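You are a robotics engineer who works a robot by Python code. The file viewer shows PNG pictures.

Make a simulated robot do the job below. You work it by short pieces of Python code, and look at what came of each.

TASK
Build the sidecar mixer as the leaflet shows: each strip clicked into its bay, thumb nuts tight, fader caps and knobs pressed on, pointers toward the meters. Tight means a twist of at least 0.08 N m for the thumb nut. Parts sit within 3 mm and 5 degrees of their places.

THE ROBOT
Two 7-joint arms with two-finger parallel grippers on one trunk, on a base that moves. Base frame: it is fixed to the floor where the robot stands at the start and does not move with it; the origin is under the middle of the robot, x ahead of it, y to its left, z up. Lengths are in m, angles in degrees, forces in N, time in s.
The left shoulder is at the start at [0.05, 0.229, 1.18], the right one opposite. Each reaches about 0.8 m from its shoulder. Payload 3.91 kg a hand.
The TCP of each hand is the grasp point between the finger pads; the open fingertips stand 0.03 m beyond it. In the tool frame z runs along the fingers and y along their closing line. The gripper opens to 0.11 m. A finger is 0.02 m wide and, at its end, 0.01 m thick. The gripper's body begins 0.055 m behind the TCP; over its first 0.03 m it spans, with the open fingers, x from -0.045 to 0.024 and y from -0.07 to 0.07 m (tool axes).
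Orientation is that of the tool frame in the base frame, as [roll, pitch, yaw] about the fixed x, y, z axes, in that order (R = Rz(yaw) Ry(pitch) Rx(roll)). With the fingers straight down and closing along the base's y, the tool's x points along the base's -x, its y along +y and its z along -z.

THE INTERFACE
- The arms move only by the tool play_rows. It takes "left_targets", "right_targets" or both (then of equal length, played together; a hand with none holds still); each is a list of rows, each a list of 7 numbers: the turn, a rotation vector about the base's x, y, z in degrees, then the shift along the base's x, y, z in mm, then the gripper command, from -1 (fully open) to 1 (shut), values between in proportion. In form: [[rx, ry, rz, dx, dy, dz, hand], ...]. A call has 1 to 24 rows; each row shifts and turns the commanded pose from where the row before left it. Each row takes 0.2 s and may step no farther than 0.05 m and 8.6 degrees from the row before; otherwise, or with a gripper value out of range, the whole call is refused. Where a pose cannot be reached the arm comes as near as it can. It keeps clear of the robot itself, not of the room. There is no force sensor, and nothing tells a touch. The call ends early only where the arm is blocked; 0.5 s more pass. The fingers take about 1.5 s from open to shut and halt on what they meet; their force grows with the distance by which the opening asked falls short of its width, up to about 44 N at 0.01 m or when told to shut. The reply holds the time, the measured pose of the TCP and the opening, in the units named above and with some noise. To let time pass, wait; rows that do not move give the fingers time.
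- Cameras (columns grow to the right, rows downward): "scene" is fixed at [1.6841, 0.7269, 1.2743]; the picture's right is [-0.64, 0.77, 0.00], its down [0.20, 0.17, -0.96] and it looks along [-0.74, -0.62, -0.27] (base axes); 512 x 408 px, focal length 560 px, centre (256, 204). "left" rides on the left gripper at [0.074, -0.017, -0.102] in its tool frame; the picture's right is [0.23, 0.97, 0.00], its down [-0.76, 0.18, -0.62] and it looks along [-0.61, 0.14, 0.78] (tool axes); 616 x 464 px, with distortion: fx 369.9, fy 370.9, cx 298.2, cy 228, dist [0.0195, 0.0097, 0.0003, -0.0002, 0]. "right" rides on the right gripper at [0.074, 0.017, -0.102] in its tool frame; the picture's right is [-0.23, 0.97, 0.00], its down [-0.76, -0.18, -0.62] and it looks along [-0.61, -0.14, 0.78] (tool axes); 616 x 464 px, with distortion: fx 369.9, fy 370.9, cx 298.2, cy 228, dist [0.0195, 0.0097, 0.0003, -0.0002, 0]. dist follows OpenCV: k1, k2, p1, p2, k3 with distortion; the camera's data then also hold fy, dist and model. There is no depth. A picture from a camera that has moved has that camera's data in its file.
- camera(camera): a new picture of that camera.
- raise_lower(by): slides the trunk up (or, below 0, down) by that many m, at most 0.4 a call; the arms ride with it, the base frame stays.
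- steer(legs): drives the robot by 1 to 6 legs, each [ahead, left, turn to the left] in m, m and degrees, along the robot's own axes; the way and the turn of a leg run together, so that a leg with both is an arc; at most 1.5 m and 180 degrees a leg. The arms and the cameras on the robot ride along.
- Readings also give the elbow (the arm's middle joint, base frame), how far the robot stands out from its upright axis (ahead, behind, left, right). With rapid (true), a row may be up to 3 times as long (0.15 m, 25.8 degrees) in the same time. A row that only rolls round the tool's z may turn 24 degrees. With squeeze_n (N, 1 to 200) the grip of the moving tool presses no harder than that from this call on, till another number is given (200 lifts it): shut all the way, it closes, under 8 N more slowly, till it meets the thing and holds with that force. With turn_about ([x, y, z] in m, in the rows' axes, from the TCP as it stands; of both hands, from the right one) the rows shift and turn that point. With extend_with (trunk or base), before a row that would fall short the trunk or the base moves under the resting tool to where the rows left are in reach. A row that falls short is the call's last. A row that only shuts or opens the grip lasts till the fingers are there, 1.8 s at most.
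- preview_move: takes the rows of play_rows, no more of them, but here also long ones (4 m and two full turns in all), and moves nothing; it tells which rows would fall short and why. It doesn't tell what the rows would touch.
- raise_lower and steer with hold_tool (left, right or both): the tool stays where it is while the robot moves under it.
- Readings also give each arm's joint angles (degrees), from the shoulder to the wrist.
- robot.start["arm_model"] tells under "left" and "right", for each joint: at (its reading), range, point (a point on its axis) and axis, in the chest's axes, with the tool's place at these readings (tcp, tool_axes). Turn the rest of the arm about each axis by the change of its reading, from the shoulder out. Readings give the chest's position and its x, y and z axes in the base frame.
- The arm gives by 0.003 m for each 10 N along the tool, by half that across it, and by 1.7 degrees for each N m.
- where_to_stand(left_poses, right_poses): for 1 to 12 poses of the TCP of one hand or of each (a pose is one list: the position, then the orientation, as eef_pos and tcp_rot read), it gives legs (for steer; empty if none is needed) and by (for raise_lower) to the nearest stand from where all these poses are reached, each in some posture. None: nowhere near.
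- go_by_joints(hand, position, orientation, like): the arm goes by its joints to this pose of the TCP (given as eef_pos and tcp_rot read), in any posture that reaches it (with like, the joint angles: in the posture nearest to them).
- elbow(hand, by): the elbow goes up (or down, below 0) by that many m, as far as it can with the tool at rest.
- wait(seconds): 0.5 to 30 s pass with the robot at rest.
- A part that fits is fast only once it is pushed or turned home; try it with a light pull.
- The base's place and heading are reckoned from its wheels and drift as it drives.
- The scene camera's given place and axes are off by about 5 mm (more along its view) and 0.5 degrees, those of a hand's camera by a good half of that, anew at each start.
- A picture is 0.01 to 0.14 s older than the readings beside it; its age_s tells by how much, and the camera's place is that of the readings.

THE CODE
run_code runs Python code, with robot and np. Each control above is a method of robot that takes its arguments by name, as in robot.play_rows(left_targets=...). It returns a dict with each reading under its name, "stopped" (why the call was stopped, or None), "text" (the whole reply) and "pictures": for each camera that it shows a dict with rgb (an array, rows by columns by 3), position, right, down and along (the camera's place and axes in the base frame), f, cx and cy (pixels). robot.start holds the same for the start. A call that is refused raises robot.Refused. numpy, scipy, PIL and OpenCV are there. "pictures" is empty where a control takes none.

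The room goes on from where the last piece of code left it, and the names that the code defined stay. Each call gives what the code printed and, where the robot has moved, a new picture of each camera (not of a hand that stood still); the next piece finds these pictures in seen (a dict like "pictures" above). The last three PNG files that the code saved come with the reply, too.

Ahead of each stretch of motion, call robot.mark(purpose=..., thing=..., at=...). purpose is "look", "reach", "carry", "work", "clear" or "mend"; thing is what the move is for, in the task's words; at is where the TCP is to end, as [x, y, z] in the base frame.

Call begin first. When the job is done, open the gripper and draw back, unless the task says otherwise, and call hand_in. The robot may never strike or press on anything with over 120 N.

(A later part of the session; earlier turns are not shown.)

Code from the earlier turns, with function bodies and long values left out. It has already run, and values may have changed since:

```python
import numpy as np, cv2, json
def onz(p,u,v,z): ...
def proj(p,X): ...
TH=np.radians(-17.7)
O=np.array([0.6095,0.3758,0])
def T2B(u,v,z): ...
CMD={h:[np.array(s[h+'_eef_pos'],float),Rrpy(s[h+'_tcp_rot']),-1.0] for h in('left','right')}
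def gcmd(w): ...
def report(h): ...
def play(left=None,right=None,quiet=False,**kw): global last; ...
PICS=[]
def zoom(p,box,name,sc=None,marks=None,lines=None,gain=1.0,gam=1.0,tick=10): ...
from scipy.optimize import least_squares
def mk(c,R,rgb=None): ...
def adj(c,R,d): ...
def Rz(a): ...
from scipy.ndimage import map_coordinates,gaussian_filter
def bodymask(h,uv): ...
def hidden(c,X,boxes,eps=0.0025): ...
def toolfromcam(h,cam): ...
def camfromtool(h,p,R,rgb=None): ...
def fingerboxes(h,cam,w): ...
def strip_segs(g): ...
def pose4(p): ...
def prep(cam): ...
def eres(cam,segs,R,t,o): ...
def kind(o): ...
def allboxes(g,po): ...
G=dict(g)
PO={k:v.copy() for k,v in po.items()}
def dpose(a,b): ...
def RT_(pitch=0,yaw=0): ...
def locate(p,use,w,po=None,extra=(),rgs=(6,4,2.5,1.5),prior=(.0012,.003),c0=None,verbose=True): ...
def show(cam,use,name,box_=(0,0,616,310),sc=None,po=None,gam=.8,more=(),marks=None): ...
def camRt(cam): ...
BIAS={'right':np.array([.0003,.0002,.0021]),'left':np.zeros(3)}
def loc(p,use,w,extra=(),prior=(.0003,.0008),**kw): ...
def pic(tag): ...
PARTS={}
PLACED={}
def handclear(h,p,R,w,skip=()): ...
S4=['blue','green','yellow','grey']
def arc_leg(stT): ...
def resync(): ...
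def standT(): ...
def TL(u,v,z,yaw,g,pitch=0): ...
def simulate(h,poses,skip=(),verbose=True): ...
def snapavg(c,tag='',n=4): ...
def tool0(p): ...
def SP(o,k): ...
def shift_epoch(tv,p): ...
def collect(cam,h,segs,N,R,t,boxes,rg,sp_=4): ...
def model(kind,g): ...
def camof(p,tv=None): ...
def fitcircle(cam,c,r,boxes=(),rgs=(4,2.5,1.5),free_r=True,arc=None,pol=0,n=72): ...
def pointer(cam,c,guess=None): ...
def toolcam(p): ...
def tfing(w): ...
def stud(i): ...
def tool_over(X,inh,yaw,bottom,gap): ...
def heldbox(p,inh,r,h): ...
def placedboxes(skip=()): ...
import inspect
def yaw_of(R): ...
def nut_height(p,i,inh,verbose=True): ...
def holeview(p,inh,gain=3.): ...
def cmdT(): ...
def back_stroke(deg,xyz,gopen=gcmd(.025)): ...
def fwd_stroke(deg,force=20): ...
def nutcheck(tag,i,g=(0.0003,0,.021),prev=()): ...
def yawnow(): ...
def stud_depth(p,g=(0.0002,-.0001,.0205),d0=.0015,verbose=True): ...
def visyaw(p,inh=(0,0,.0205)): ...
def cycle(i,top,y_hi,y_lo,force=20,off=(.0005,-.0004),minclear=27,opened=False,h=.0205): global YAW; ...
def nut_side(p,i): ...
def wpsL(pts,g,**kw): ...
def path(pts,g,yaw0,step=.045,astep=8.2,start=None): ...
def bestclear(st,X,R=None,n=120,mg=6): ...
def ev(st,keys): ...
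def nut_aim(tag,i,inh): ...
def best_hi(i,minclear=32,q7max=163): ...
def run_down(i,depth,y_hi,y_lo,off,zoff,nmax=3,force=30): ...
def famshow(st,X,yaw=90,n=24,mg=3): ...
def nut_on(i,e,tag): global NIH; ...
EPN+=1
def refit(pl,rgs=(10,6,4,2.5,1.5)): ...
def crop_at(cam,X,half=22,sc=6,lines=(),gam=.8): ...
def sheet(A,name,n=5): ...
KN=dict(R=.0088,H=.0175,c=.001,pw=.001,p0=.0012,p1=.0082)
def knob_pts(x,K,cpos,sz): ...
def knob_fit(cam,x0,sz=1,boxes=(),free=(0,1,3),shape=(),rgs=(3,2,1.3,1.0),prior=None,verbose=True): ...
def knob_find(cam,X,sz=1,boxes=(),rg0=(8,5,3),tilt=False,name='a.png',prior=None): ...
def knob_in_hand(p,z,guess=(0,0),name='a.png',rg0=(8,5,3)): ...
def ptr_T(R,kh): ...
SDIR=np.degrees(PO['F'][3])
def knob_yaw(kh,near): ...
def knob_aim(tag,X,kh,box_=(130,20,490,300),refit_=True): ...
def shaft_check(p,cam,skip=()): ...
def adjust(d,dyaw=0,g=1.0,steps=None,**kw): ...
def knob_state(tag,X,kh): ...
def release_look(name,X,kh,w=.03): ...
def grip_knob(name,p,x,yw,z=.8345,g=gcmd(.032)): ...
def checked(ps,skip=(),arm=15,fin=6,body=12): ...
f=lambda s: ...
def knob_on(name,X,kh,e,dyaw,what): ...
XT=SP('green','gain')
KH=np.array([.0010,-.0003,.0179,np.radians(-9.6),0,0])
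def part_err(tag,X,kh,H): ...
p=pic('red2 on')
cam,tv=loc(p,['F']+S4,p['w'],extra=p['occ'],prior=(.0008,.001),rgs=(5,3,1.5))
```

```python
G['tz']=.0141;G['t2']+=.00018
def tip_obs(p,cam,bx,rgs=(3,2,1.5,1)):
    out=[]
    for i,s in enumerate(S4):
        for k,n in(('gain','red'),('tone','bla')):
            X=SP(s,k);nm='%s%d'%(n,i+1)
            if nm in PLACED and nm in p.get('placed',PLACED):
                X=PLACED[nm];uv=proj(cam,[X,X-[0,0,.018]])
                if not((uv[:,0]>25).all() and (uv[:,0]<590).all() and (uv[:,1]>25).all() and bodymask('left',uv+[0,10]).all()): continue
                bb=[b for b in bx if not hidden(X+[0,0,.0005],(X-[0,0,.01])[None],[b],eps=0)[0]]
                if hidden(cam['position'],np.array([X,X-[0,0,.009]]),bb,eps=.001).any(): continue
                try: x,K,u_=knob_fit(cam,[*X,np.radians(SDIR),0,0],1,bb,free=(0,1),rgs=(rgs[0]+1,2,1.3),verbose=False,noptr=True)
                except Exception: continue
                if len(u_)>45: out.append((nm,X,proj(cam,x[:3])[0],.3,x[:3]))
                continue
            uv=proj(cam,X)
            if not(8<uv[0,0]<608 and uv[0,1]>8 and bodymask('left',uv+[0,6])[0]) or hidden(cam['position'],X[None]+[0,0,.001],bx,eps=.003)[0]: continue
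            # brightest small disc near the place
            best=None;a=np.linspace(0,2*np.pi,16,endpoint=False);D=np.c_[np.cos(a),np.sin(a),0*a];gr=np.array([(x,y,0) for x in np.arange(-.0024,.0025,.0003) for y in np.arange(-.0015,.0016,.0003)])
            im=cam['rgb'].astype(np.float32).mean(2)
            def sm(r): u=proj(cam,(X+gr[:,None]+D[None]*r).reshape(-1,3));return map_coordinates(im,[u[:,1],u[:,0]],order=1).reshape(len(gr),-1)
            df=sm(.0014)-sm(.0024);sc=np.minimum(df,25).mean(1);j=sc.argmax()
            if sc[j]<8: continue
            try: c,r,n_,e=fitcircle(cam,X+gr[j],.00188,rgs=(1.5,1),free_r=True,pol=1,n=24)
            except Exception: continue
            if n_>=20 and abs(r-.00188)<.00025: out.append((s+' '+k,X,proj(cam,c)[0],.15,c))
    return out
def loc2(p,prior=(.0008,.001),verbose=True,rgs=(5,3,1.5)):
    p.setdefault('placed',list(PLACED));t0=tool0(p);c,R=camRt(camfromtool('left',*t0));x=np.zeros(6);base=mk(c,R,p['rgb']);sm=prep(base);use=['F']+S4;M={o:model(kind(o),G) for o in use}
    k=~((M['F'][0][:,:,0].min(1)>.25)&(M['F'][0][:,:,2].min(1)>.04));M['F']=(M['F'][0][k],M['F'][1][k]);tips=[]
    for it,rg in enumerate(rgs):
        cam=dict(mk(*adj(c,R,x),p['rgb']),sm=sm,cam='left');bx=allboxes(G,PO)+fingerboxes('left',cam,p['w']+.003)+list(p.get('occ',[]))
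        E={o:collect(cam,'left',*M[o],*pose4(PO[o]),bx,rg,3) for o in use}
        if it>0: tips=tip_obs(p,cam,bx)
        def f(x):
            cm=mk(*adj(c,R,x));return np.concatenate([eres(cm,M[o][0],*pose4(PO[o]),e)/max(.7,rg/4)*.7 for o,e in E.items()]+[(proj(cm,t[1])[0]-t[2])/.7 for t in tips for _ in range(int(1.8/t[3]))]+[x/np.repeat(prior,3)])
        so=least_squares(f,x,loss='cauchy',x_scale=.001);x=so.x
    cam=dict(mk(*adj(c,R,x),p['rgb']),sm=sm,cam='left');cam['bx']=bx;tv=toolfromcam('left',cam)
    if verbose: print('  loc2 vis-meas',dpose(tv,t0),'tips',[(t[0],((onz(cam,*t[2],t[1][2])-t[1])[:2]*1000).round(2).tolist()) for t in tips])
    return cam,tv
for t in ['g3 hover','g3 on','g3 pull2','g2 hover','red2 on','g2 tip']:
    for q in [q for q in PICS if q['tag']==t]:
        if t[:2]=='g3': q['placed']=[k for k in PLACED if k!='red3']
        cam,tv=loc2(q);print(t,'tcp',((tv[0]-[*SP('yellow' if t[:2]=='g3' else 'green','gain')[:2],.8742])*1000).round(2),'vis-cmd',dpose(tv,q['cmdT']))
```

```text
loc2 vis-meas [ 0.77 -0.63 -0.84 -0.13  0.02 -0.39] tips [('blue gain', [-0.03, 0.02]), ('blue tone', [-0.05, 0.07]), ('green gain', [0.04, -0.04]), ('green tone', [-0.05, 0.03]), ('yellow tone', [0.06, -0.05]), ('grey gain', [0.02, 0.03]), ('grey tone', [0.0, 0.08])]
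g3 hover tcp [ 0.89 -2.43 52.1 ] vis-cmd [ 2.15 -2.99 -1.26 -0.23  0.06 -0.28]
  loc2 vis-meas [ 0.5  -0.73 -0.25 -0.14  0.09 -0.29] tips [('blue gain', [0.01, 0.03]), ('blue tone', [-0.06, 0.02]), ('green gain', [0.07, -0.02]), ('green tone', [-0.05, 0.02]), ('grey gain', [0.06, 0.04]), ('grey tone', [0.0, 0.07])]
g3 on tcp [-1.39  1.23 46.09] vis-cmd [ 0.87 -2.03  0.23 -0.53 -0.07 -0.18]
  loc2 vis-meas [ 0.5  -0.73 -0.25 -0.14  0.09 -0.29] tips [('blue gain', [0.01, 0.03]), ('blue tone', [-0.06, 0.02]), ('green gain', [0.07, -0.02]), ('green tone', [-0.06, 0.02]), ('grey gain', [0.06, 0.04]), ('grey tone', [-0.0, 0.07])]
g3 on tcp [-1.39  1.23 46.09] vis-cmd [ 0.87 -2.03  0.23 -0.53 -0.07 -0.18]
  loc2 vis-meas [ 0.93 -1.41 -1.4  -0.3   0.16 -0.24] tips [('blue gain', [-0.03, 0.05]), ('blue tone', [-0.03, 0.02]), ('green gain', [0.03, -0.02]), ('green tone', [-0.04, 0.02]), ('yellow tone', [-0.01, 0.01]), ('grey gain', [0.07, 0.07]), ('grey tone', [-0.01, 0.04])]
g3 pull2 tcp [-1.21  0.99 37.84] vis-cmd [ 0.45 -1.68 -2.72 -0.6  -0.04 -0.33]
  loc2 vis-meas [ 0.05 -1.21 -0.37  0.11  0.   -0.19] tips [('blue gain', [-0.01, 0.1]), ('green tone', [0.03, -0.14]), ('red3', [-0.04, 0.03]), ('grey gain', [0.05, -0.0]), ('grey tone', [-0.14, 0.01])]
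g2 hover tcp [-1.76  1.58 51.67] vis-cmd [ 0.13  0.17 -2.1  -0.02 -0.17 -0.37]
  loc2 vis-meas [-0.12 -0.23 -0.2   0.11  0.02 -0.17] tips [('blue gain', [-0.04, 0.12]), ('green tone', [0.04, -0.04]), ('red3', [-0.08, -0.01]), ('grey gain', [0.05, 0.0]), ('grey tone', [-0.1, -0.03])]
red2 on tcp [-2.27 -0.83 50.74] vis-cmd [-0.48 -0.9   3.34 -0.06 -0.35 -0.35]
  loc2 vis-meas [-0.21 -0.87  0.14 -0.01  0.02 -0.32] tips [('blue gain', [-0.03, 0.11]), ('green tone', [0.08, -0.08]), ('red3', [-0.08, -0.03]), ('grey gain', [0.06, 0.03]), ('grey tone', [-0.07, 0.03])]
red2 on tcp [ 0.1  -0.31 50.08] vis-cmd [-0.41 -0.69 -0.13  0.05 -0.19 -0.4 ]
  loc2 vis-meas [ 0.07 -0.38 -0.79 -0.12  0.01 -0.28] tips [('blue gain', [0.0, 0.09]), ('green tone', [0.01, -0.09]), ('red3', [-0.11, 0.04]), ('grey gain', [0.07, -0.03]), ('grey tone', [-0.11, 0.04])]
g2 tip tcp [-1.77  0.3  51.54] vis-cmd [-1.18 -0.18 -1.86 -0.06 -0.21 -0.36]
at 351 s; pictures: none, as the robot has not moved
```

```python
def knob_state(tag,X,kh,img=True):
    p=snapavg('left',tag,n=6);p['occ']=heldbox(p,kh[:3],.01,.018)+placedboxes()
    cam,tv=loc2(p,verbose=False)
    tc=toolcam(p);x,K,uv=knob_fit(tc,kh,-1,tfing(p['w']),free=(0,1),rgs=(4,2.5,1.5),verbose=False,noptr=True)
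    a=pointer(tc,x[:3])[1];x[3]=np.radians(a)
    W=tv[0]+tv[1]@x[:3];o=cam['position'];d=W-o;t=((X-o)[:2]@d[:2])/(d[:2]@d[:2]);Y=o+t*d;ih=tv[1].T@(Y-tv[0])
    b=tv[0]+tv[1]@np.array([x[0],x[1],x[2]+KN['H']]);e=b-X;vc=dpose(tv,p['cmdT']);da=(ptr_T(tv[1],x)-SDIR+180)%360-180
    print(tag,'e',(e*1000).round(2),'| if on axis: above plate %.2f'%((Y[2]-KN['H']-.8742)*1000),'in hand',(ih*1000).round(2),'| seen at',(x[:3]*1000).round(2),'tcp %.2f'%((tv[0][2]-.8742)*1000),'ptr %.1f'%da,'vis-cmd',vc)
    if img: zoom(cam,(200,100,420,260),'a.png',sc=5,gam=.7,tick=0)
    return dict(p=p,cam=cam,tv=tv,Y=Y,ih=ih,e=e,vc=vc,da=da,x=x,tcp=tv[0][2])
KH=np.array([.00054,-.00015,.01864,np.radians(-9.2),0,0]);XT=SP('green','gain')
adjust(None,steps=[(-.0004,.0002,0),(-.0004,.0002,-.003)])
S_=knob_state('red2 on2',XT,KH)
```

```text
left t 351.9 pos [ 0.6926 -0.2266  0.9219] T [ 0.2679 -0.5405  0.9212] err mm [-0.2  0.4 -0.2] deg [-0.27 -0.08 -0.18] open 0.0167 q [69.1, 9.5, -87.0, 60.4, -107.8, 79.2, 49.9] elbowT [ 0.106 -0.293  1.17 ] stop None
red2 on2 e [ 0.25  0.16 -3.94] | if on axis: above plate 9.85 in hand [ 0.33 -0.02 18.98] | seen at [ 0.54 -0.07 18.64] tcp 46.83 ptr -0.2 vis-cmd [-0.5  -0.29 -0.38 -0.15 -0.14 -0.45]
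at 352 s; pictures: scene, left, a.png
```

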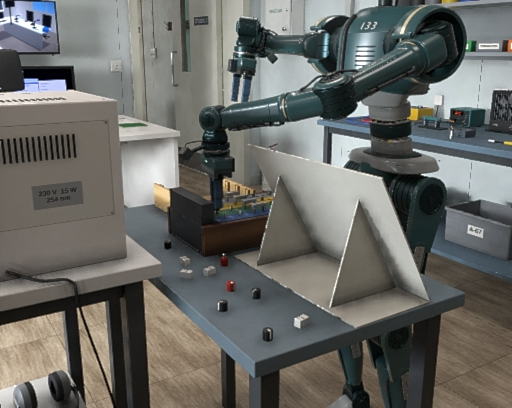

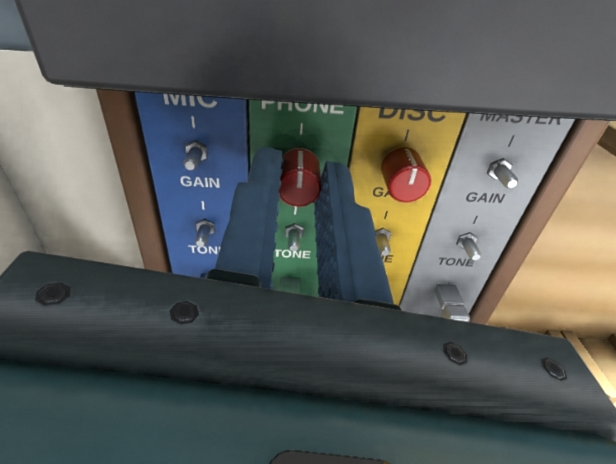

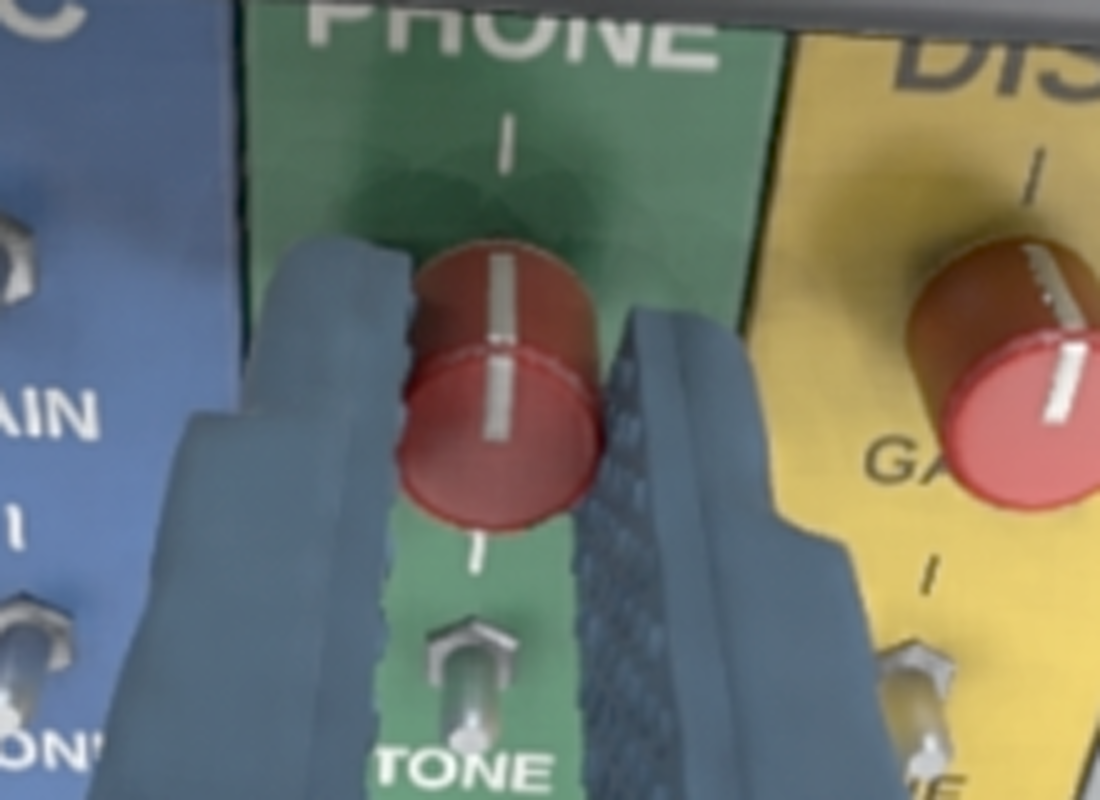

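```python
def press_home(name,X,kh,S_,what,state=None,seat=.0024,H=None,over=.0075):
    state=state or knob_state;H=H or KN['H']
    robot.mark(purpose='work',thing=what,at=list(T2B(*X[:2],.8742+seat+H+kh[2])))
    gap=S_['e'][2]+X[2]-.8742-seat;free=S_['vc'][2];d=-S_['e'][:2]*.4
    adjust(None,steps=[(d[0],d[1],-gap*.7),(d[0],d[1],-gap-.002),(d[0],d[1],-gap-over)],quiet=True)
    A=state(name+' pressed',X,kh)
    adjust([0,0,(A['vc'][2]-min(free,0))/1000+.002],quiet=True)
    B=state(name+' pulled',X,kh)
    ok=abs(B['tcp']-A['tcp'])<.0005 and abs(B['e'][2]+X[2]-.8742-seat)<.0012;print('HOME' if ok else 'CHECK');return ok
ok=press_home('red2',XT,KH,S_,'press the red knob onto the GAIN shaft of the PHONE strip')
```

```text
red2 pressed e [  0.17   0.04 -11.95] | if on axis: above plate 1.98 in hand [ 0.42  0.04 18.84] | seen at [ 0.54  0.01 18.64] tcp 38.81 ptr -0.5 vis-cmd [-0.47 -0.43  6.9   0.1  -0.14 -0.33]
red2 pulled e [  0.02  -0.07 -11.69] | if on axis: above plate 2.41 in hand [ 0.47 -0.   18.66] | seen at [ 0.48 -0.01 18.64] tcp 39.07 ptr -0.5 vis-cmd [-0.48 -0.5  -2.12  0.01 -0.02 -0.42]
HOME
at 353 s; pictures: scene, left, a.png
```

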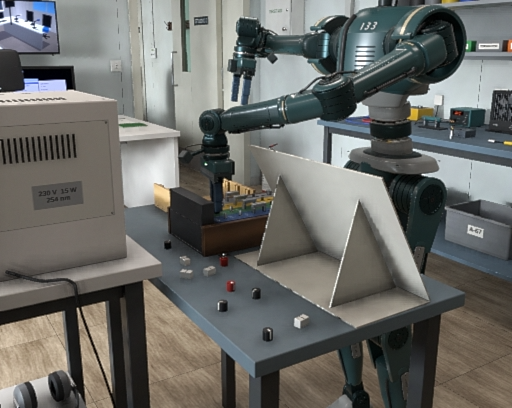

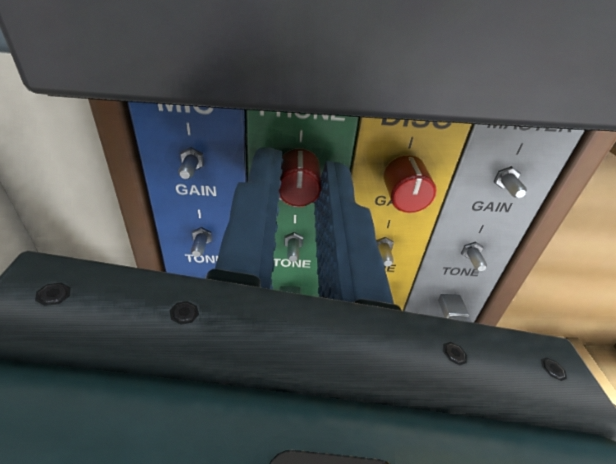

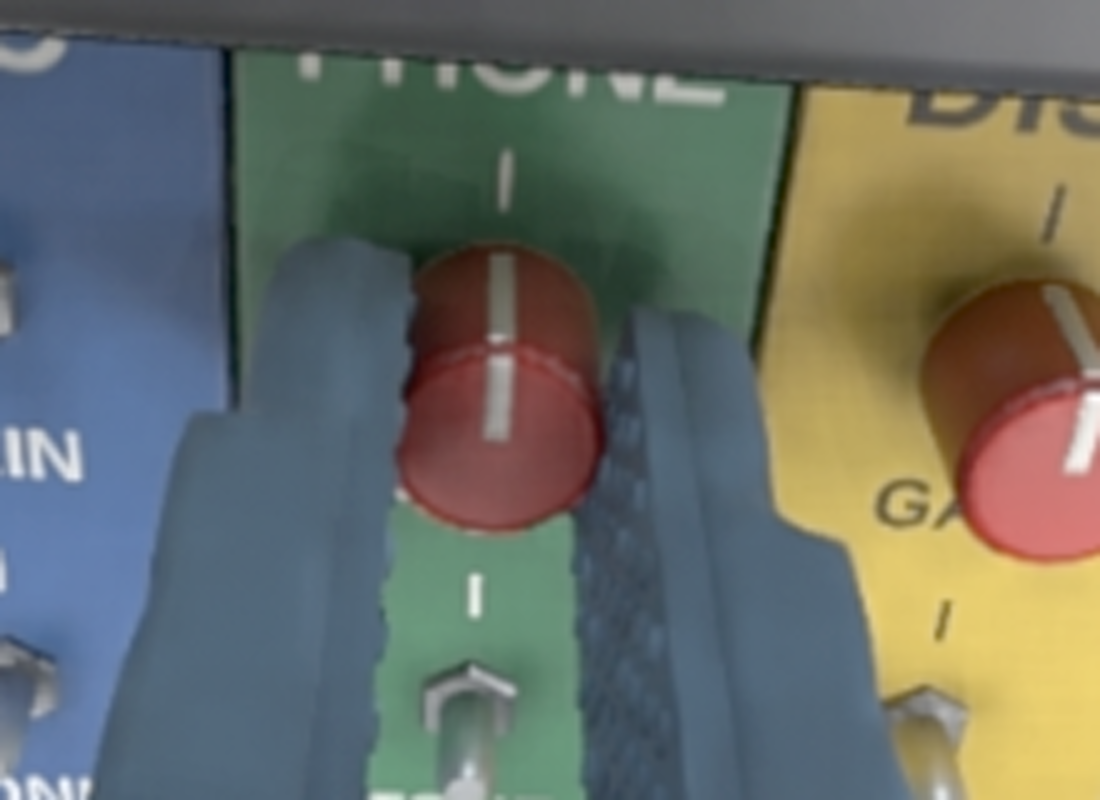

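```python
def release_look(name,X,kh,w=.03):
    p0,R0,_=CMD['left'];play(left=[(p0,R0,gcmd(w))],quiet=True)
    p=snapavg('left',name+' set',n=6);p['occ']=heldbox(p,kh[:3],.01,.018)+placedboxes()
    cam,tv=loc2(p,verbose=False)
    top=np.r_[X[:2],.8742+.0025+KN['H']]
    x=knob_find(cam,top,boxes=fingerboxes('left',cam,p['w']),rg0=(4,2.5),tilt=True,name='b.png')
    print(name,'off axis',((x[:2]-X[:2])*1000).round(2),'pointer off %.1f'%(pointer(cam,x[:3])[1]-SDIR));PLACED[name]=top
robot.mark(purpose='clear',thing='red knob on the PHONE strip',at=list(T2B(*XT[:2],.975)))
release_look('red2',XT,KH)
PARTS['black_a']=np.array([.3944,-.5655,.8177]);PARTS['black_b']=np.array([.3638,-.2085,.8177]);PARTS['black_c']=np.array([.4455,-.1954,.8177])
K_=['red_a','red_b','black_a','black_b','black_c','black_d','cap_a','cap_b','cap_d','g1','g4','l1','l4']
for hd in(-45,-52,-60):
    for v in(-.36,-.39): ev((-.266,v,hd,1.28),K_)
for k in ['red_a','red_b','black_a','black_b','black_c','black_d']:
    print(k,[(yw,)+tuple(x[0] for x in handclear('left',np.r_[PARTS[k][:2],.8345],RT_(0,yw),.03,skip=(k,))) for yw in range(-20,300,20)])
```

```text
knob [ 268.15 -541.36  894.7 ] ang -1.1 tilt [0. 0.] {} n [21 29 14 24  3] med px 0.15
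   pointer centroid/slope -1.2 -1.6
knob [ 268.03 -541.36  894.7 ] ang -0.9 tilt [-0.  -0.9] {} n [21 29 14 24  3] med px 0.14
red2 off axis [-0.01  0.  ] pointer off -0.5
-0.266 -0.360  -45 1.280 sh [-0.07 -0.23] | red_a 26(z1.24) red_b 54(z1.25) black_a -- black_b 36(z1.26) black_c 66(z1.23) black_d 49(z1.21) cap_a 50(z1.22) cap_b 60(z1.21) cap_d 21(z1.25) g1 39(z1.31) g4 113(z1.28) l1 101(z1.31) l4 160(z1.31)
-0.266 -0.390  -45 1.280 sh [-0.07 -0.26] | red_a 27(z1.25) red_b 49(z1.24) black_a 24(z1.17) black_b 31(z1.25) black_c 64(z1.23) black_d 41(z1.20) cap_a 54(z1.22) cap_b 63(z1.22) cap_d 20(z1.25) g1 38(z1.30) g4 121(z1.29) l1 98(z1.30) l4 165(z1.32)
-0.266 -0.360  -52 1.280 sh [-0.05 -0.26] | red_a 30(z1.25) red_b 58(z1.26) black_a 36(z1.19) black_b 34(z1.25) black_c 74(z1.24) black_d 58(z1.22) cap_a 62(z1.23) cap_b 75(z1.23) cap_d 34(z1.28) g1 38(z1.29) g4 119(z1.29) l1 92(z1.29) l4 158(z1.31)
-0.266 -0.390  -52 1.280 sh [-0.05 -0.29] | red_a 31(z1.26) red_b 53(z1.25) black_a 53(z1.21) black_b 33(z1.26) black_c 72(z1.24) black_d 49(z1.21) cap_a 66(z1.24) cap_b 75(z1.23) cap_d 33(z1.27) g1 37(z1.28) g4 118(z1.29) l1 93(z1.29) l4 163(z1.32)
-0.266 -0.360  -60 1.280 sh [-0.04 -0.29] | red_a 34(z1.26) red_b 57(z1.25) black_a 62(z1.22) black_b 52(z1.30) black_c 80(z1.25) black_d 64(z1.22) cap_a 72(z1.24) cap_b 75(z1.23) cap_d 44(z1.29) g1 37(z1.28) g4 118(z1.29) l1 88(z1.28) l4 159(z1.31)
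-0.266 -0.390  -60 1.280 sh [-0.04 -0.32] | red_a 30(z1.25) red_b 2(z1.16) black_a 69(z1.23) black_b 51(z1.30) black_c 78(z1.24) black_d 50(z1.20) cap_a 74(z1.25) cap_b 75(z1.24) cap_d 42(z1.28) g1 37(z1.29) g4 124(z1.30) l1 85(z1.27) l4 151(z1.30)
red_a [(-20, 20, 16), (0, 30, 18), (20, 37, 16), (40, 38, 14), (60, 31, -1), (80, 22, -1), (100, 17, 8), (120, 18, 22), (140, 16, 16), (160, 20, 16), (180, 30, 18), (200, 37, 16), (220, 38, 17), (240, 31, 19), (260, 22, 23), (280, 17, 22)]
red_b [(-20, 26, 73), (0, 20, 63), (20, 21, 60), (40, 19, 72), (60, 23, 72), (80, 33, 72), (100, 41, 72), (120, 43, 72), (140, 37, 72), (160, 26, 72), (180, 20, 72), (200, 21, 72), (220, 19, 72), (240, 23, 72), (260, 33, 74), (280, 41, 77)]
black_a [(-20, 27, -1), (0, 37, -1), (20, 26, -1), (40, 18, -1), (60, 14, 0), (80, 14, 0), (100, 13, 0), (120, 14, 0), (140, 19, 0), (160, 27, 0), (180, 37, 3), (200, 26, 0), (220, 18, 0), (240, 14, 0), (260, 14, 0), (280, 13, 0)]
black_b [(-20, 26, 64), (0, 20, 65), (20, 21, 72), (40, 19, 72), (60, 23, 72), (80, 33, 73), (100, 40, 74), (120, 38, 73), (140, 37, 75), (160, 26, 73), (180, 20, 72), (200, 21, 72), (220, 19, 72), (240, 23, 72), (260, 33, 72), (280, 40, 72)]
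black_c [(-20, 46, 75), (0, 49, 77), (20, 58, 84), (40, 52, 81), (60, 42, 74), (80, 38, 73), (100, 40, 74), (120, 38, 73), (140, 43, 75), (160, 46, 74), (180, 49, 77), (200, 58, 77), (220, 52, 74), (240, 42, 74), (260, 38, 73), (280, 40, 74)]
black_d [(-20, 45, 81), (0, 53, 85), (20, 51, 84), (40, 41, 80), (60, 32, 76), (80, 29, 75), (100, 31, 76), (120, 29, 75), (140, 35, 76), (160, 45, 76), (180, 53, 77), (200, 51, 77), (220, 41, 76), (240, 32, 76), (260, 29, 75), (280, 31, 76)]
at 354 s; pictures: scene, left, b.png
```

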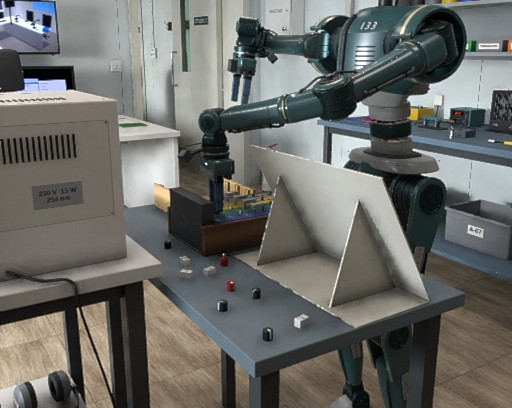

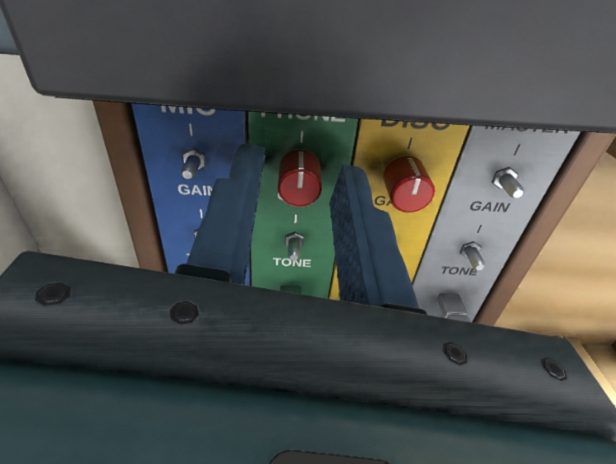

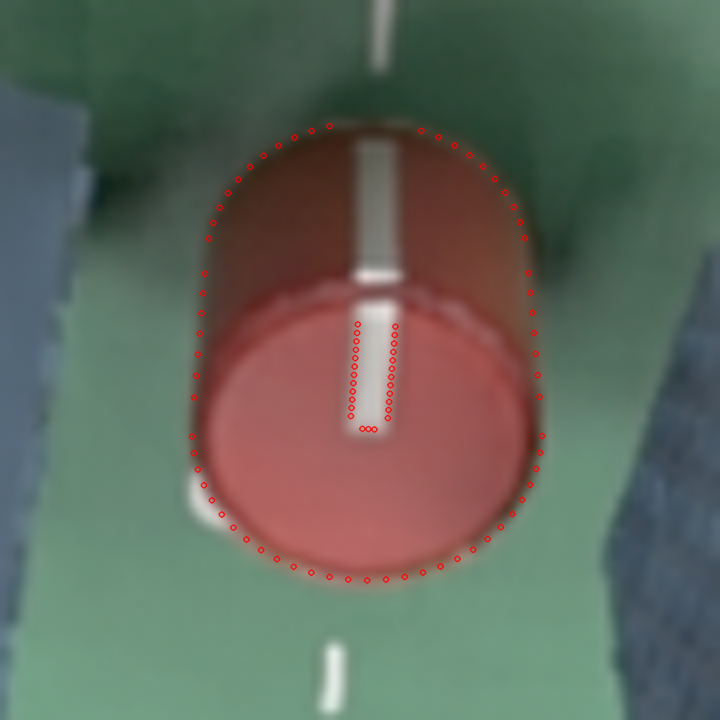

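```python
YAW=yaw_of(cmdT()[1]);t=cmdT()[0];g=gcmd(.032)
ps=path([(t[0],t[1],.95,YAW),(t[0]+.01,t[1]-.015,.99,YAW-20)],g,YAW);checked(ps,skip=('red2',));play(left=ps)
stB=(-.272,-.37,-54.5);print(arc_leg(stB))
robot.mark(purpose='reach',thing='third red knob',at=list(T2B(*PARTS['red_a'][:2],.835)))
r=robot.steer(legs=[arc_leg(stB)],hold_tool='left');last=r;print(r['text'][:160],r['stopped']);resync();EPN+=1;print(standT());report('left')
YAW=yaw_of(cmdT()[1]);print(YAW)
p=snapavg('left','B0');cam=camof(p);show(cam,['F']+S4,'a.png')
```

```text
sim: arm 48 fingers (13, 'red3') body (56, 'leaflet') joint margin 29 ok True end [76, 8, -85, 60, -103, 86, 31] [ 0.116 -0.304  1.208]
left t 355.6 pos [ 0.696  -0.2433  0.9922] T [ 0.2765 -0.5552  0.9915] err mm [-1.4  1.2  1.5] deg [-0.07  0.08 -0.18] open 0.0317 q [76.1, 8.1, -85.5, 60.8, -103.2, 85.4, 30.8] elbowT [ 0.113 -0.301  1.208] stop None
[-0.07471318824255438, 0.116830827616679, -46.32987369958534]
time: 362.6
left_eef_pos: [0.6883, -0.2567, 0.9898]
left_tcp_rot: [-180.0, 0.1, -50.4]
left_opening: 0.0317
left_joint angles: [70.6, 60.0, -82.1, 93.7, -100.2, None
(np.float64(-0.26875942705905337), np.float64(-0.365848986630953), np.float64(-56.370126300414654), 1.2811)
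left t 362.6 pos [ 0.6883 -0.2567  0.9898] T [ 0.2735 -0.5703  0.9891] err mm [0. 0. 0.] deg [0. 0. 0.] open 0.0317 q [70.6, 60.0, -82.1, 93.7, -100.2, 81.9, 58.2] elbowT [ 0.251 -0.272  1.227] stop None
148.32987369958533
at 363 s; pictures: scene, right, left, a.png
```

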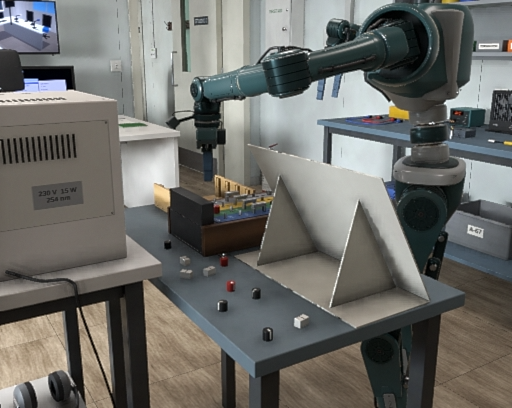

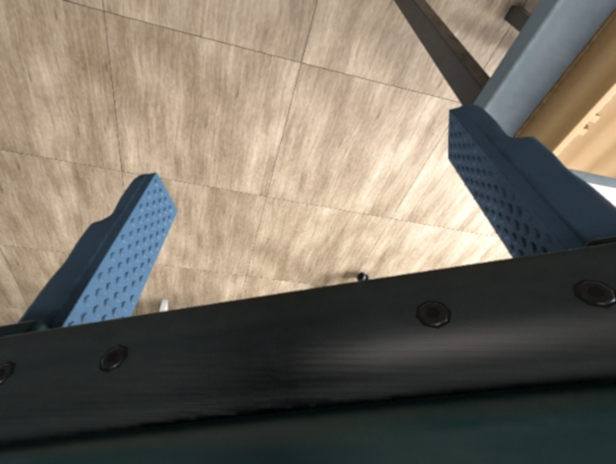

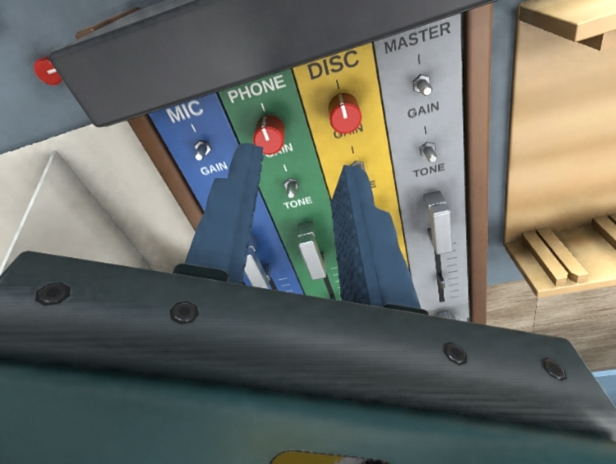

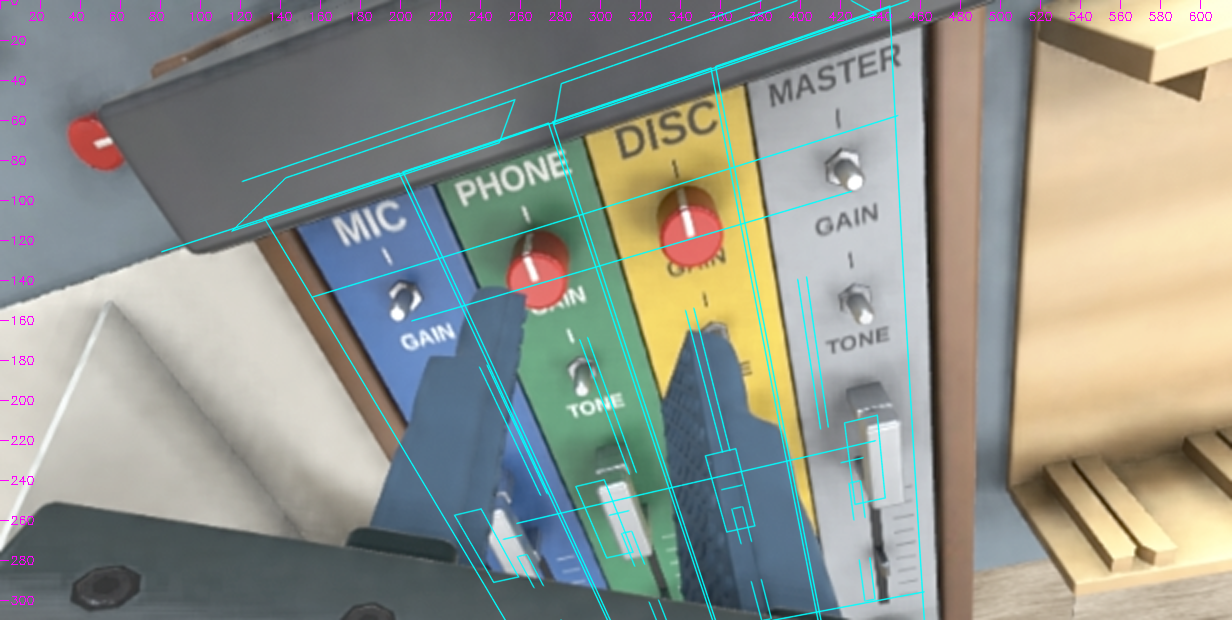

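```python
def rigid_init(p,pts):
    cam=camof(p);A=np.array([onz(cam,*uv,X[2])[:2] for X,uv in pts]);B=np.array([X[:2] for X,uv in pts]);a,b=A.mean(0),B.mean(0)
    th=np.arctan2(np.cross(A-a,B-b).sum(),((A-a)*(B-b)).sum());R=Rz(th);t0=tool0(p);tv=(R@(t0[0]-np.r_[a,0])+np.r_[b,0],R@t0[1]);shift_epoch((tv[0]-BIAS['left'],tv[1]),p);print('init',(b-a)*1000,np.degrees(th))
rigid_init(p,[(SP('grey','gain'),(426,89)),(SP('blue','gain'),(198.5,155.5)),(SP('grey','tone'),(432,157)),(SP('green','tone'),(291,192))])
p['occ']=placedboxes();cam,tv=loc2(p,prior=(.002,.003));shift_epoch(tv,p);cam,tv=loc2(p);print(standT(),O,np.degrees(TH))
show(cam,['F']+S4,'a.png')
X=onz(cam,49,71,.8177);print(X,PARTS['red_a']);print(pointer(cam,X))
YAW=yaw_of(cmdT()[1]);print(YAW,cmdT()[0])
```

```text
init [2.1865 7.2538] 0.3993104128369614
  loc2 vis-meas [ 1.39 -0.41  0.45  0.12 -0.03  0.02] tips [('red2', [0.11, 0.02]), ('green tone', [-0.03, 0.03]), ('red3', [-0.02, 0.01]), ('grey gain', [-0.01, 0.04]), ('grey tone', [-0.01, 0.04])]
  loc2 vis-meas [ 0.04  0.15  0.41  0.05 -0.01  0.  ] tips [('red2', [0.14, 0.03]), ('green tone', [0.0, 0.04]), ('red3', [-0.02, 0.03]), ('grey gain', [-0.02, 0.05]), ('grey tone', [-0.04, 0.05])]
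(np.float64(-0.2667381879751217), np.float64(-0.36274025808149857), np.float64(-55.95463647142263), 1.2811) [0.6114 0.3663 0.0007] -19.145363528577366
[ 0.3328 -0.3948  0.8177] [ 0.335  -0.3925  0.8175]
(np.float64(-99.35825390657965), np.float64(-91.75087505638193))
148.74536352857737 [ 0.277  -0.5633  0.9891]
at 363 s; pictures: a.png
```

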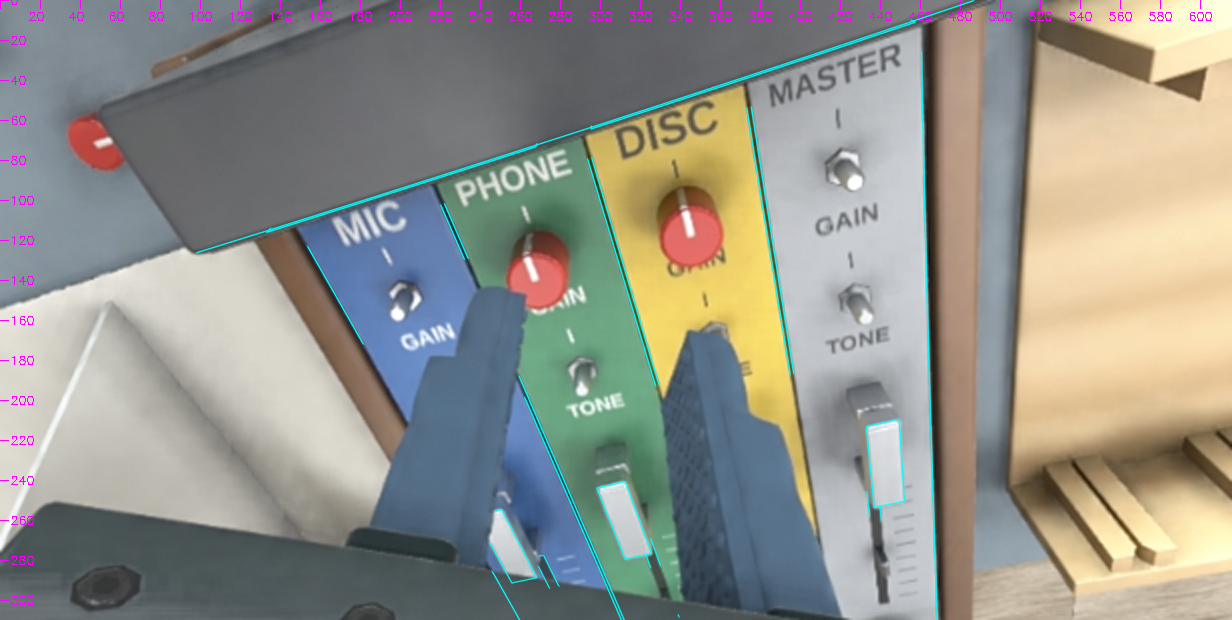

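```python
PARTS['red_a']=c=X.copy()
for yw in (10,25,35,120):
    f=lambda s:YAW+(yw-YAW)*s
    ps=path([(.35,-.50,.995,f(.45)),(.355,-.42,.975,f(.9)),(c[0]+.003,c[1],.93,yw),(c[0],c[1],.872,yw)],g,YAW)
    print(yw);o=simulate('left',ps+[TL(c[0],c[1],.85,yw,g),TL(c[0],c[1],.8345,yw,g)],skip=('red_a',))
    if yw==25:
        for x in o[-8:]: print(x)
```

```text
10
sim: arm 21 fingers (29, 'bridge') body (-1, 'leaflet') joint margin 33 ok True end [54, 74, -95, 85, -98, 51, -99] [ 0.238 -0.184  1.217]
25
sim: arm 21 fingers (31, 'bridge') body (15, 'frame') joint margin 33 ok True end [54, 74, -94, 85, -98, 51, -84] [ 0.238 -0.184  1.217]
(12, True, 110, (31, 'bridge'), (50, 'leaflet'), 41, [68, 78, -85, 93, -95, 74, -59], array([ 0.24 , -0.172,  1.252]))
(13, True, 109, (33, 'bridge'), (53, 'leaflet'), 42, [68, 80, -85, 94, -95, 73, -68], array([ 0.237, -0.164,  1.254]))
(14, True, 98, (33, 'bridge'), (46, 'leaflet'), 45, [66, 82, -86, 95, -95, 70, -76], array([ 0.234, -0.156,  1.256]))
(15, True, 72, (38, 'bridge'), (16, 'leaflet'), 47, [63, 83, -89, 97, -97, 65, -83], array([ 0.23 , -0.148,  1.254]))
(16, True, 47, (41, 'bridge'), (28, 'leaflet'), 51, [59, 80, -91, 93, -98, 59, -84], array([ 0.234, -0.16 ,  1.242]))
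(17, True, 36, (41, 'bridge'), (16, 'bridge'), 53, [57, 78, -93, 91, -99, 56, -84], array([ 0.236, -0.168,  1.234]))
(18, True, 27, (41, 'bridge'), (16, 'bridge'), 53, [55, 76, -94, 88, -99, 53, -84], array([ 0.238, -0.177,  1.224]))
(19, True, 21, (39, 'rib2'), (15, 'frame'), 53, [54, 74, -94, 85, -98, 51, -84], array([ 0.238, -0.184,  1.217]))
35
sim: arm 21 fingers (31, 'bridge') body (15, 'frame') joint margin 33 ok True end [54, 74, -94, 85, -99, 51, -74] [ 0.238 -0.184  1.217]
120
sim: arm 21 fingers (19, 'cap_c') body (20, 'frame') joint margin 34 ok True end [52, 74, -92, 85, -99, 51, 11] [ 0.238 -0.183  1.215]
at 363 s; pictures: none, as the robot has not moved
```

```python
yw=120;f=lambda s:YAW+(yw-YAW)*s
ps=path([(.35,-.50,.99,f(.45)),(.35,-.42,.97,f(.9)),(c[0]+.002,c[1],.93,yw),(c[0],c[1],.872,yw)],g,YAW)
checked(ps,skip=('red_a',));play(left=ps);YAW=yw
def hover_knob(name):
    p=snapavg('left',name+' hover',n=6);cam=camof(p)
    x=knob_find(cam,PARTS[name],boxes=fingerboxes('left',cam,p['w']),rg0=(10,6,3))
    print('moved',((x[:2]-PARTS[name][:2])*1000).round(1));o=simulate('left',path([(x[0],x[1],.8345,YAW)],g,YAW,step=.012),skip=(name,));return p,x
p,x=hover_knob('red_a')
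```

```text
sim: arm 35 fingers (23, 'bridge') body (32, 'bridge') joint margin 34 ok True end [55, 78, -90, 91, -99, 56, 11] [ 0.235 -0.167  1.232]
left t 365.3 pos [ 0.7976 -0.1156  0.874 ] T [ 0.334  -0.3942  0.8733] err mm [1.3 0.2 1.3] deg [ 0.   -0.    0.15] open 0.0317 q [52.9, 78.1, -87.2, 90.8, -99.0, 56.7, 11.1] elbowT [ 0.234 -0.166  1.23 ] stop None
knob [ 332.72 -392.05  817.7 ] ang -90.8 tilt [0. 0.] {} n [20 29 11 24  3] med px 0.09
   pointer centroid/slope -90.5 -90.0
moved [-0.1  2.7]
sim: arm 20 fingers (19, 'cap_c') body (22, 'frame') joint margin 54 ok True end [50, 74, -89, 86, -100, 52, 10] [ 0.236 -0.179  1.213]
at 365 s; pictures: scene, left, a.png
```

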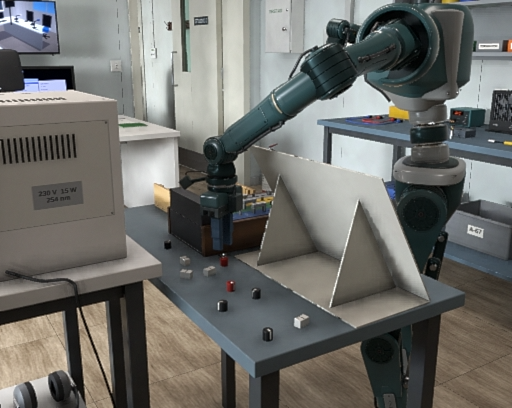

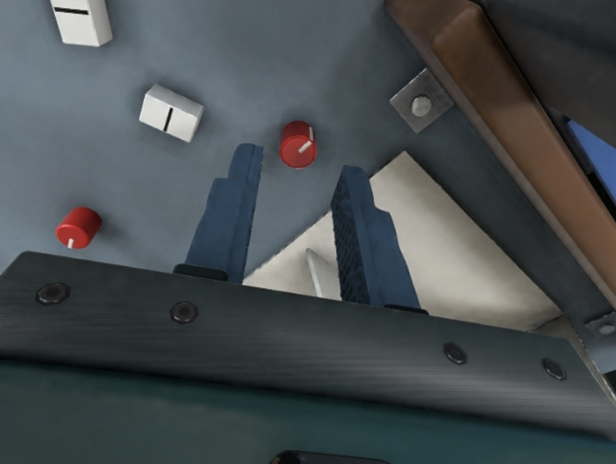

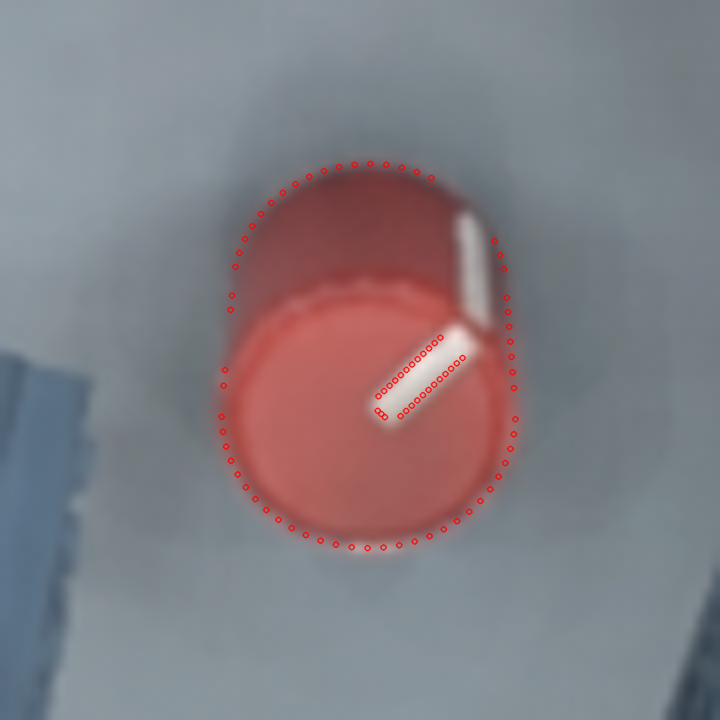

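```python
cam=camof(p);xb=knob_find(cam,onz(cam,73,237,.8177),name=None);PARTS['red_b']=xb[:3];PTRS={'red_b':np.degrees(xb[3]),'black_b':14.3,'black_c':-2.7}
KH=grip_knob('red_a',p,x,yw);KH[2]+=.0003;KH[0]-=.00018
def carry_knob(kh,XT,near,via,what,bias=(0,0,0),gap=.0045,**kw):
    global YAW
    Y2=knob_yaw(kh,near);t,R=tool_over(XT,kh[:3],Y2,kh[2]+KN['H'],gap);t=t+bias;y0=YAW;c=cmdT()[0]
    pts=[(c[0],c[1],.875,y0)]+[(*v[:3],y0+(Y2-y0)*v[3]) for v in via]+[(t[0],t[1],t[2]+.02,Y2),(t[0],t[1],t[2],Y2)]
    ps=path(pts,1.0,y0);print('yaw',Y2,len(ps));checked(ps,**kw)
    robot.mark(purpose='carry',thing=what,at=list(T2B(*t)));play(left=ps);YAW=Y2
XT=SP('grey','gain')
carry_knob(KH,XT,210,[(.34,-.40,.94,0),(.355,-.45,.99,.2),(.30,-.60,.995,.85),(.268,-.632,.975,1)],'red knob onto the GAIN shaft of the MASTER strip')
S_=knob_state('red4 hover',XT,KH)
```

```text
knob [ 388.94 -266.29  817.7 ] ang 103.7 tilt [0. 0.] {} n [25 25 14 24  3] med px 0.08
   pointer centroid/slope 102.7 104.1
sim: arm 19 fingers (19, 'cap_c') body (21, 'frame') joint margin 54 ok True end [50, 74, -89, 86, -100, 52, 11] [ 0.236 -0.18   1.213]
left t 367.2 pos [ 0.7955 -0.1135  0.8351] T [ 0.3313 -0.3929  0.8344] err mm [-0.6 -0.2  0.9] deg [-0.02  0.1   0.15] open 0.0165 q [53.2, 74.2, -93.2, 85.8, -98.6, 50.9, 10.7] elbowT [ 0.239 -0.182  1.218] stop None
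knob [-0.55 -0.21 16.74] ang 32.1 tilt [0. 0.] {} n [13 20  7 24  3] med px 0.15
   pointer centroid/slope 31.8 30.9
knob [-0.39 -0.25 16.74] ang 33.6 tilt [-0.4 -0.9] {} n [14 22  7 24  3] med px 0.10
pointer in T -91.4 on table -90.8
yaw 210.36731206528677 16
sim: arm 28 fingers (22, 'bridge') body (34, 'bridge') joint margin 32 ok True end [67, 45, -84, 77, -104, 77, 119] [ 0.239 -0.343  1.191]
left t 370.9 pos [ 0.6569 -0.3185  0.9305] T [ 0.2676 -0.632   0.9298] err mm [1.  1.1 2. ] deg [-0.24  0.16 -0.02] open 0.0165 q [65.9, 45.0, -81.3, 77.4, -104.7, 77.9, 118.7] elbowT [ 0.239 -0.339  1.187] stop None
red4 hover e [-0.11  0.35  7.48] | if on axis: above plate 21.25 in hand [-1.03 -0.1  17.39] | seen at [-0.8  -0.15 17.04] tcp 56.64 ptr -1.3 vis-cmd [-0.02  0.59  2.98 -0.24  0.08  0.01]
at 371 s; pictures: scene, left, c.png, a.png
```

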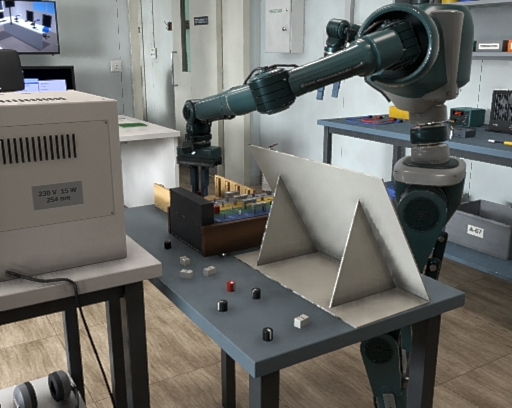

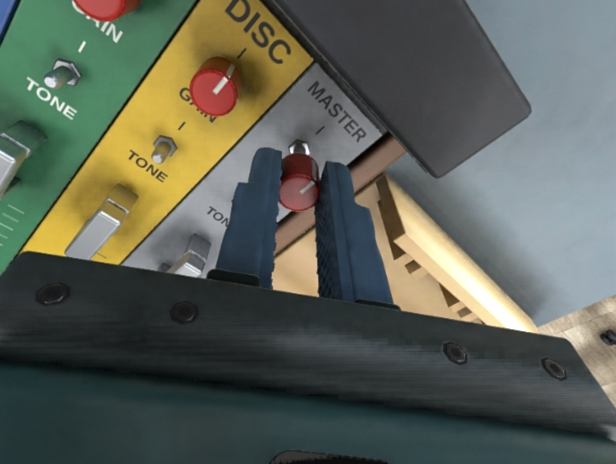

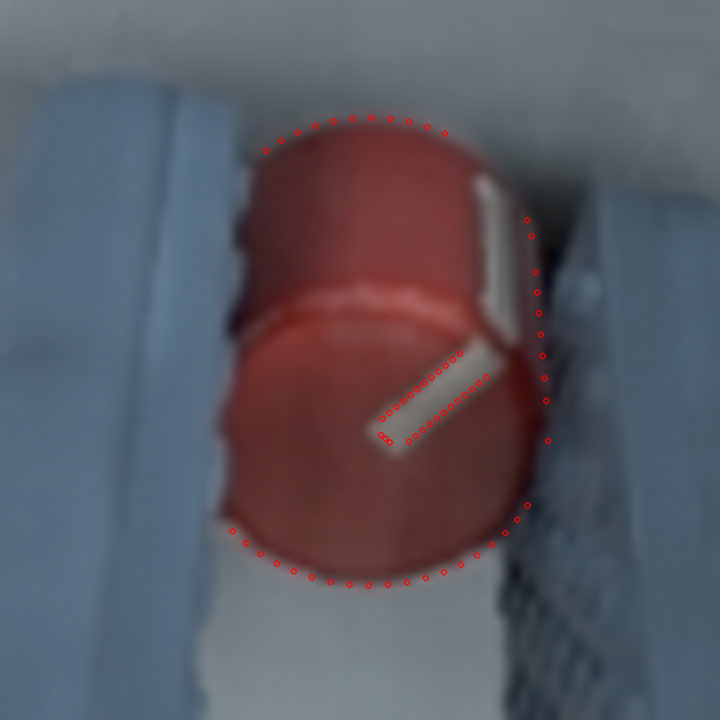

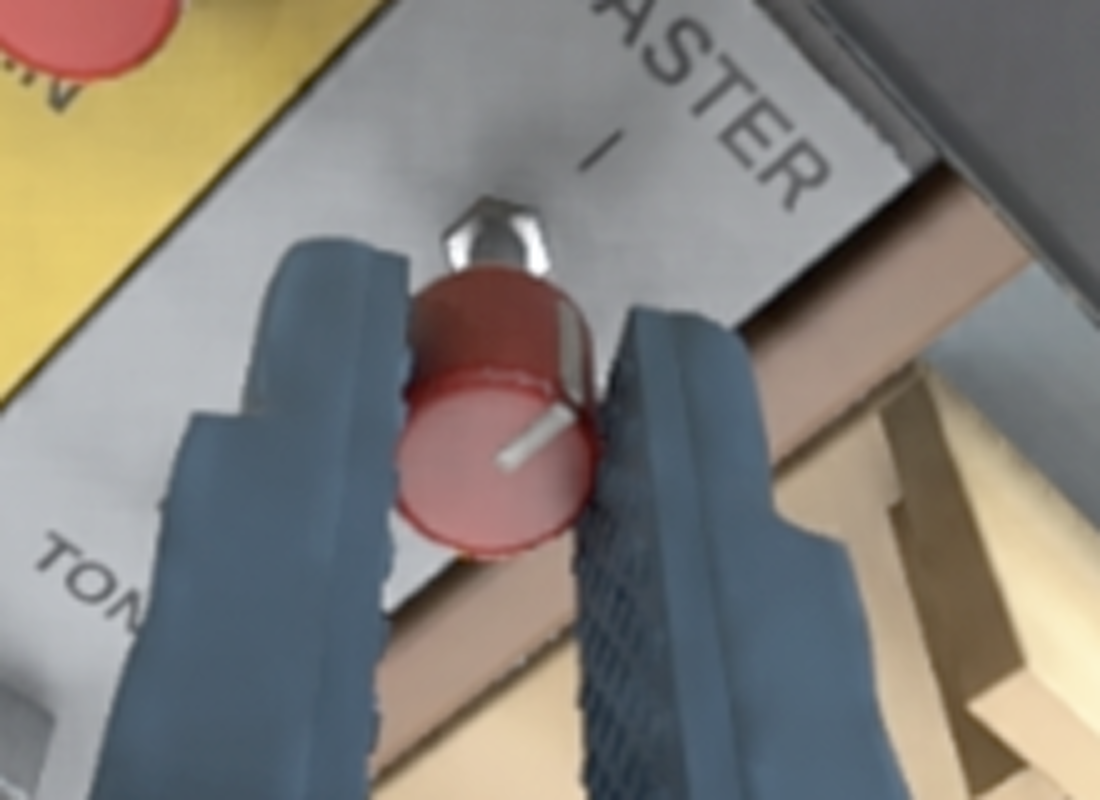

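```python
def lower_on(name,X,kh,S_,state=None,dyaw=0,depth=.003):
    state=state or knob_state;e=S_['e'];d=-e[:2]*.8
    adjust(None,dyaw=dyaw,steps=[(d[0],d[1],-max(e[2]-.0018,0)),(d[0],d[1],-(e[2]+depth))],quiet=True)
    A=state(name+' on',X,kh);A['on']=A['e'][2]<-.0019 and np.linalg.norm(A['e'][:2])<.0013;print('ON' if A['on'] else 'not yet');return A
S_=lower_on('red4',XT,KH,S_,dyaw=.3)
if S_['on']: ok=press_home('red4',XT,KH,S_,'press the red knob onto the GAIN shaft of the MASTER strip')
```

```text
red4 on e [ 0.6   0.16 -3.69] | if on axis: above plate 9.51 in hand [-1.18 -0.23 17.97] | seen at [-0.59 -0.36 17.04] tcp 45.48 ptr -1.2 vis-cmd [ 0.57  0.31  2.29 -0.11  0.17 -0.31]
ON
red4 pressed e [ -0.17   1.02 -10.73] | if on axis: above plate 2.55 in hand [-1.56 -1.18 17.89] | seen at [-1.02 -1.3  17.04] tcp 38.43 ptr -2.6 vis-cmd [ 0.84  0.49 10.79  0.17  0.08  0.13]
red4 pulled e [  0.53   0.27 -10.74] | if on axis: above plate 2.55 in hand [-1.38 -0.13 17.88] | seen at [-0.84 -0.25 17.04] tcp 38.42 ptr -1.2 vis-cmd [ 0.89  0.48 -2.01  0.27  0.14  0.06]
HOME
at 373 s; pictures: scene, left, a.png
```

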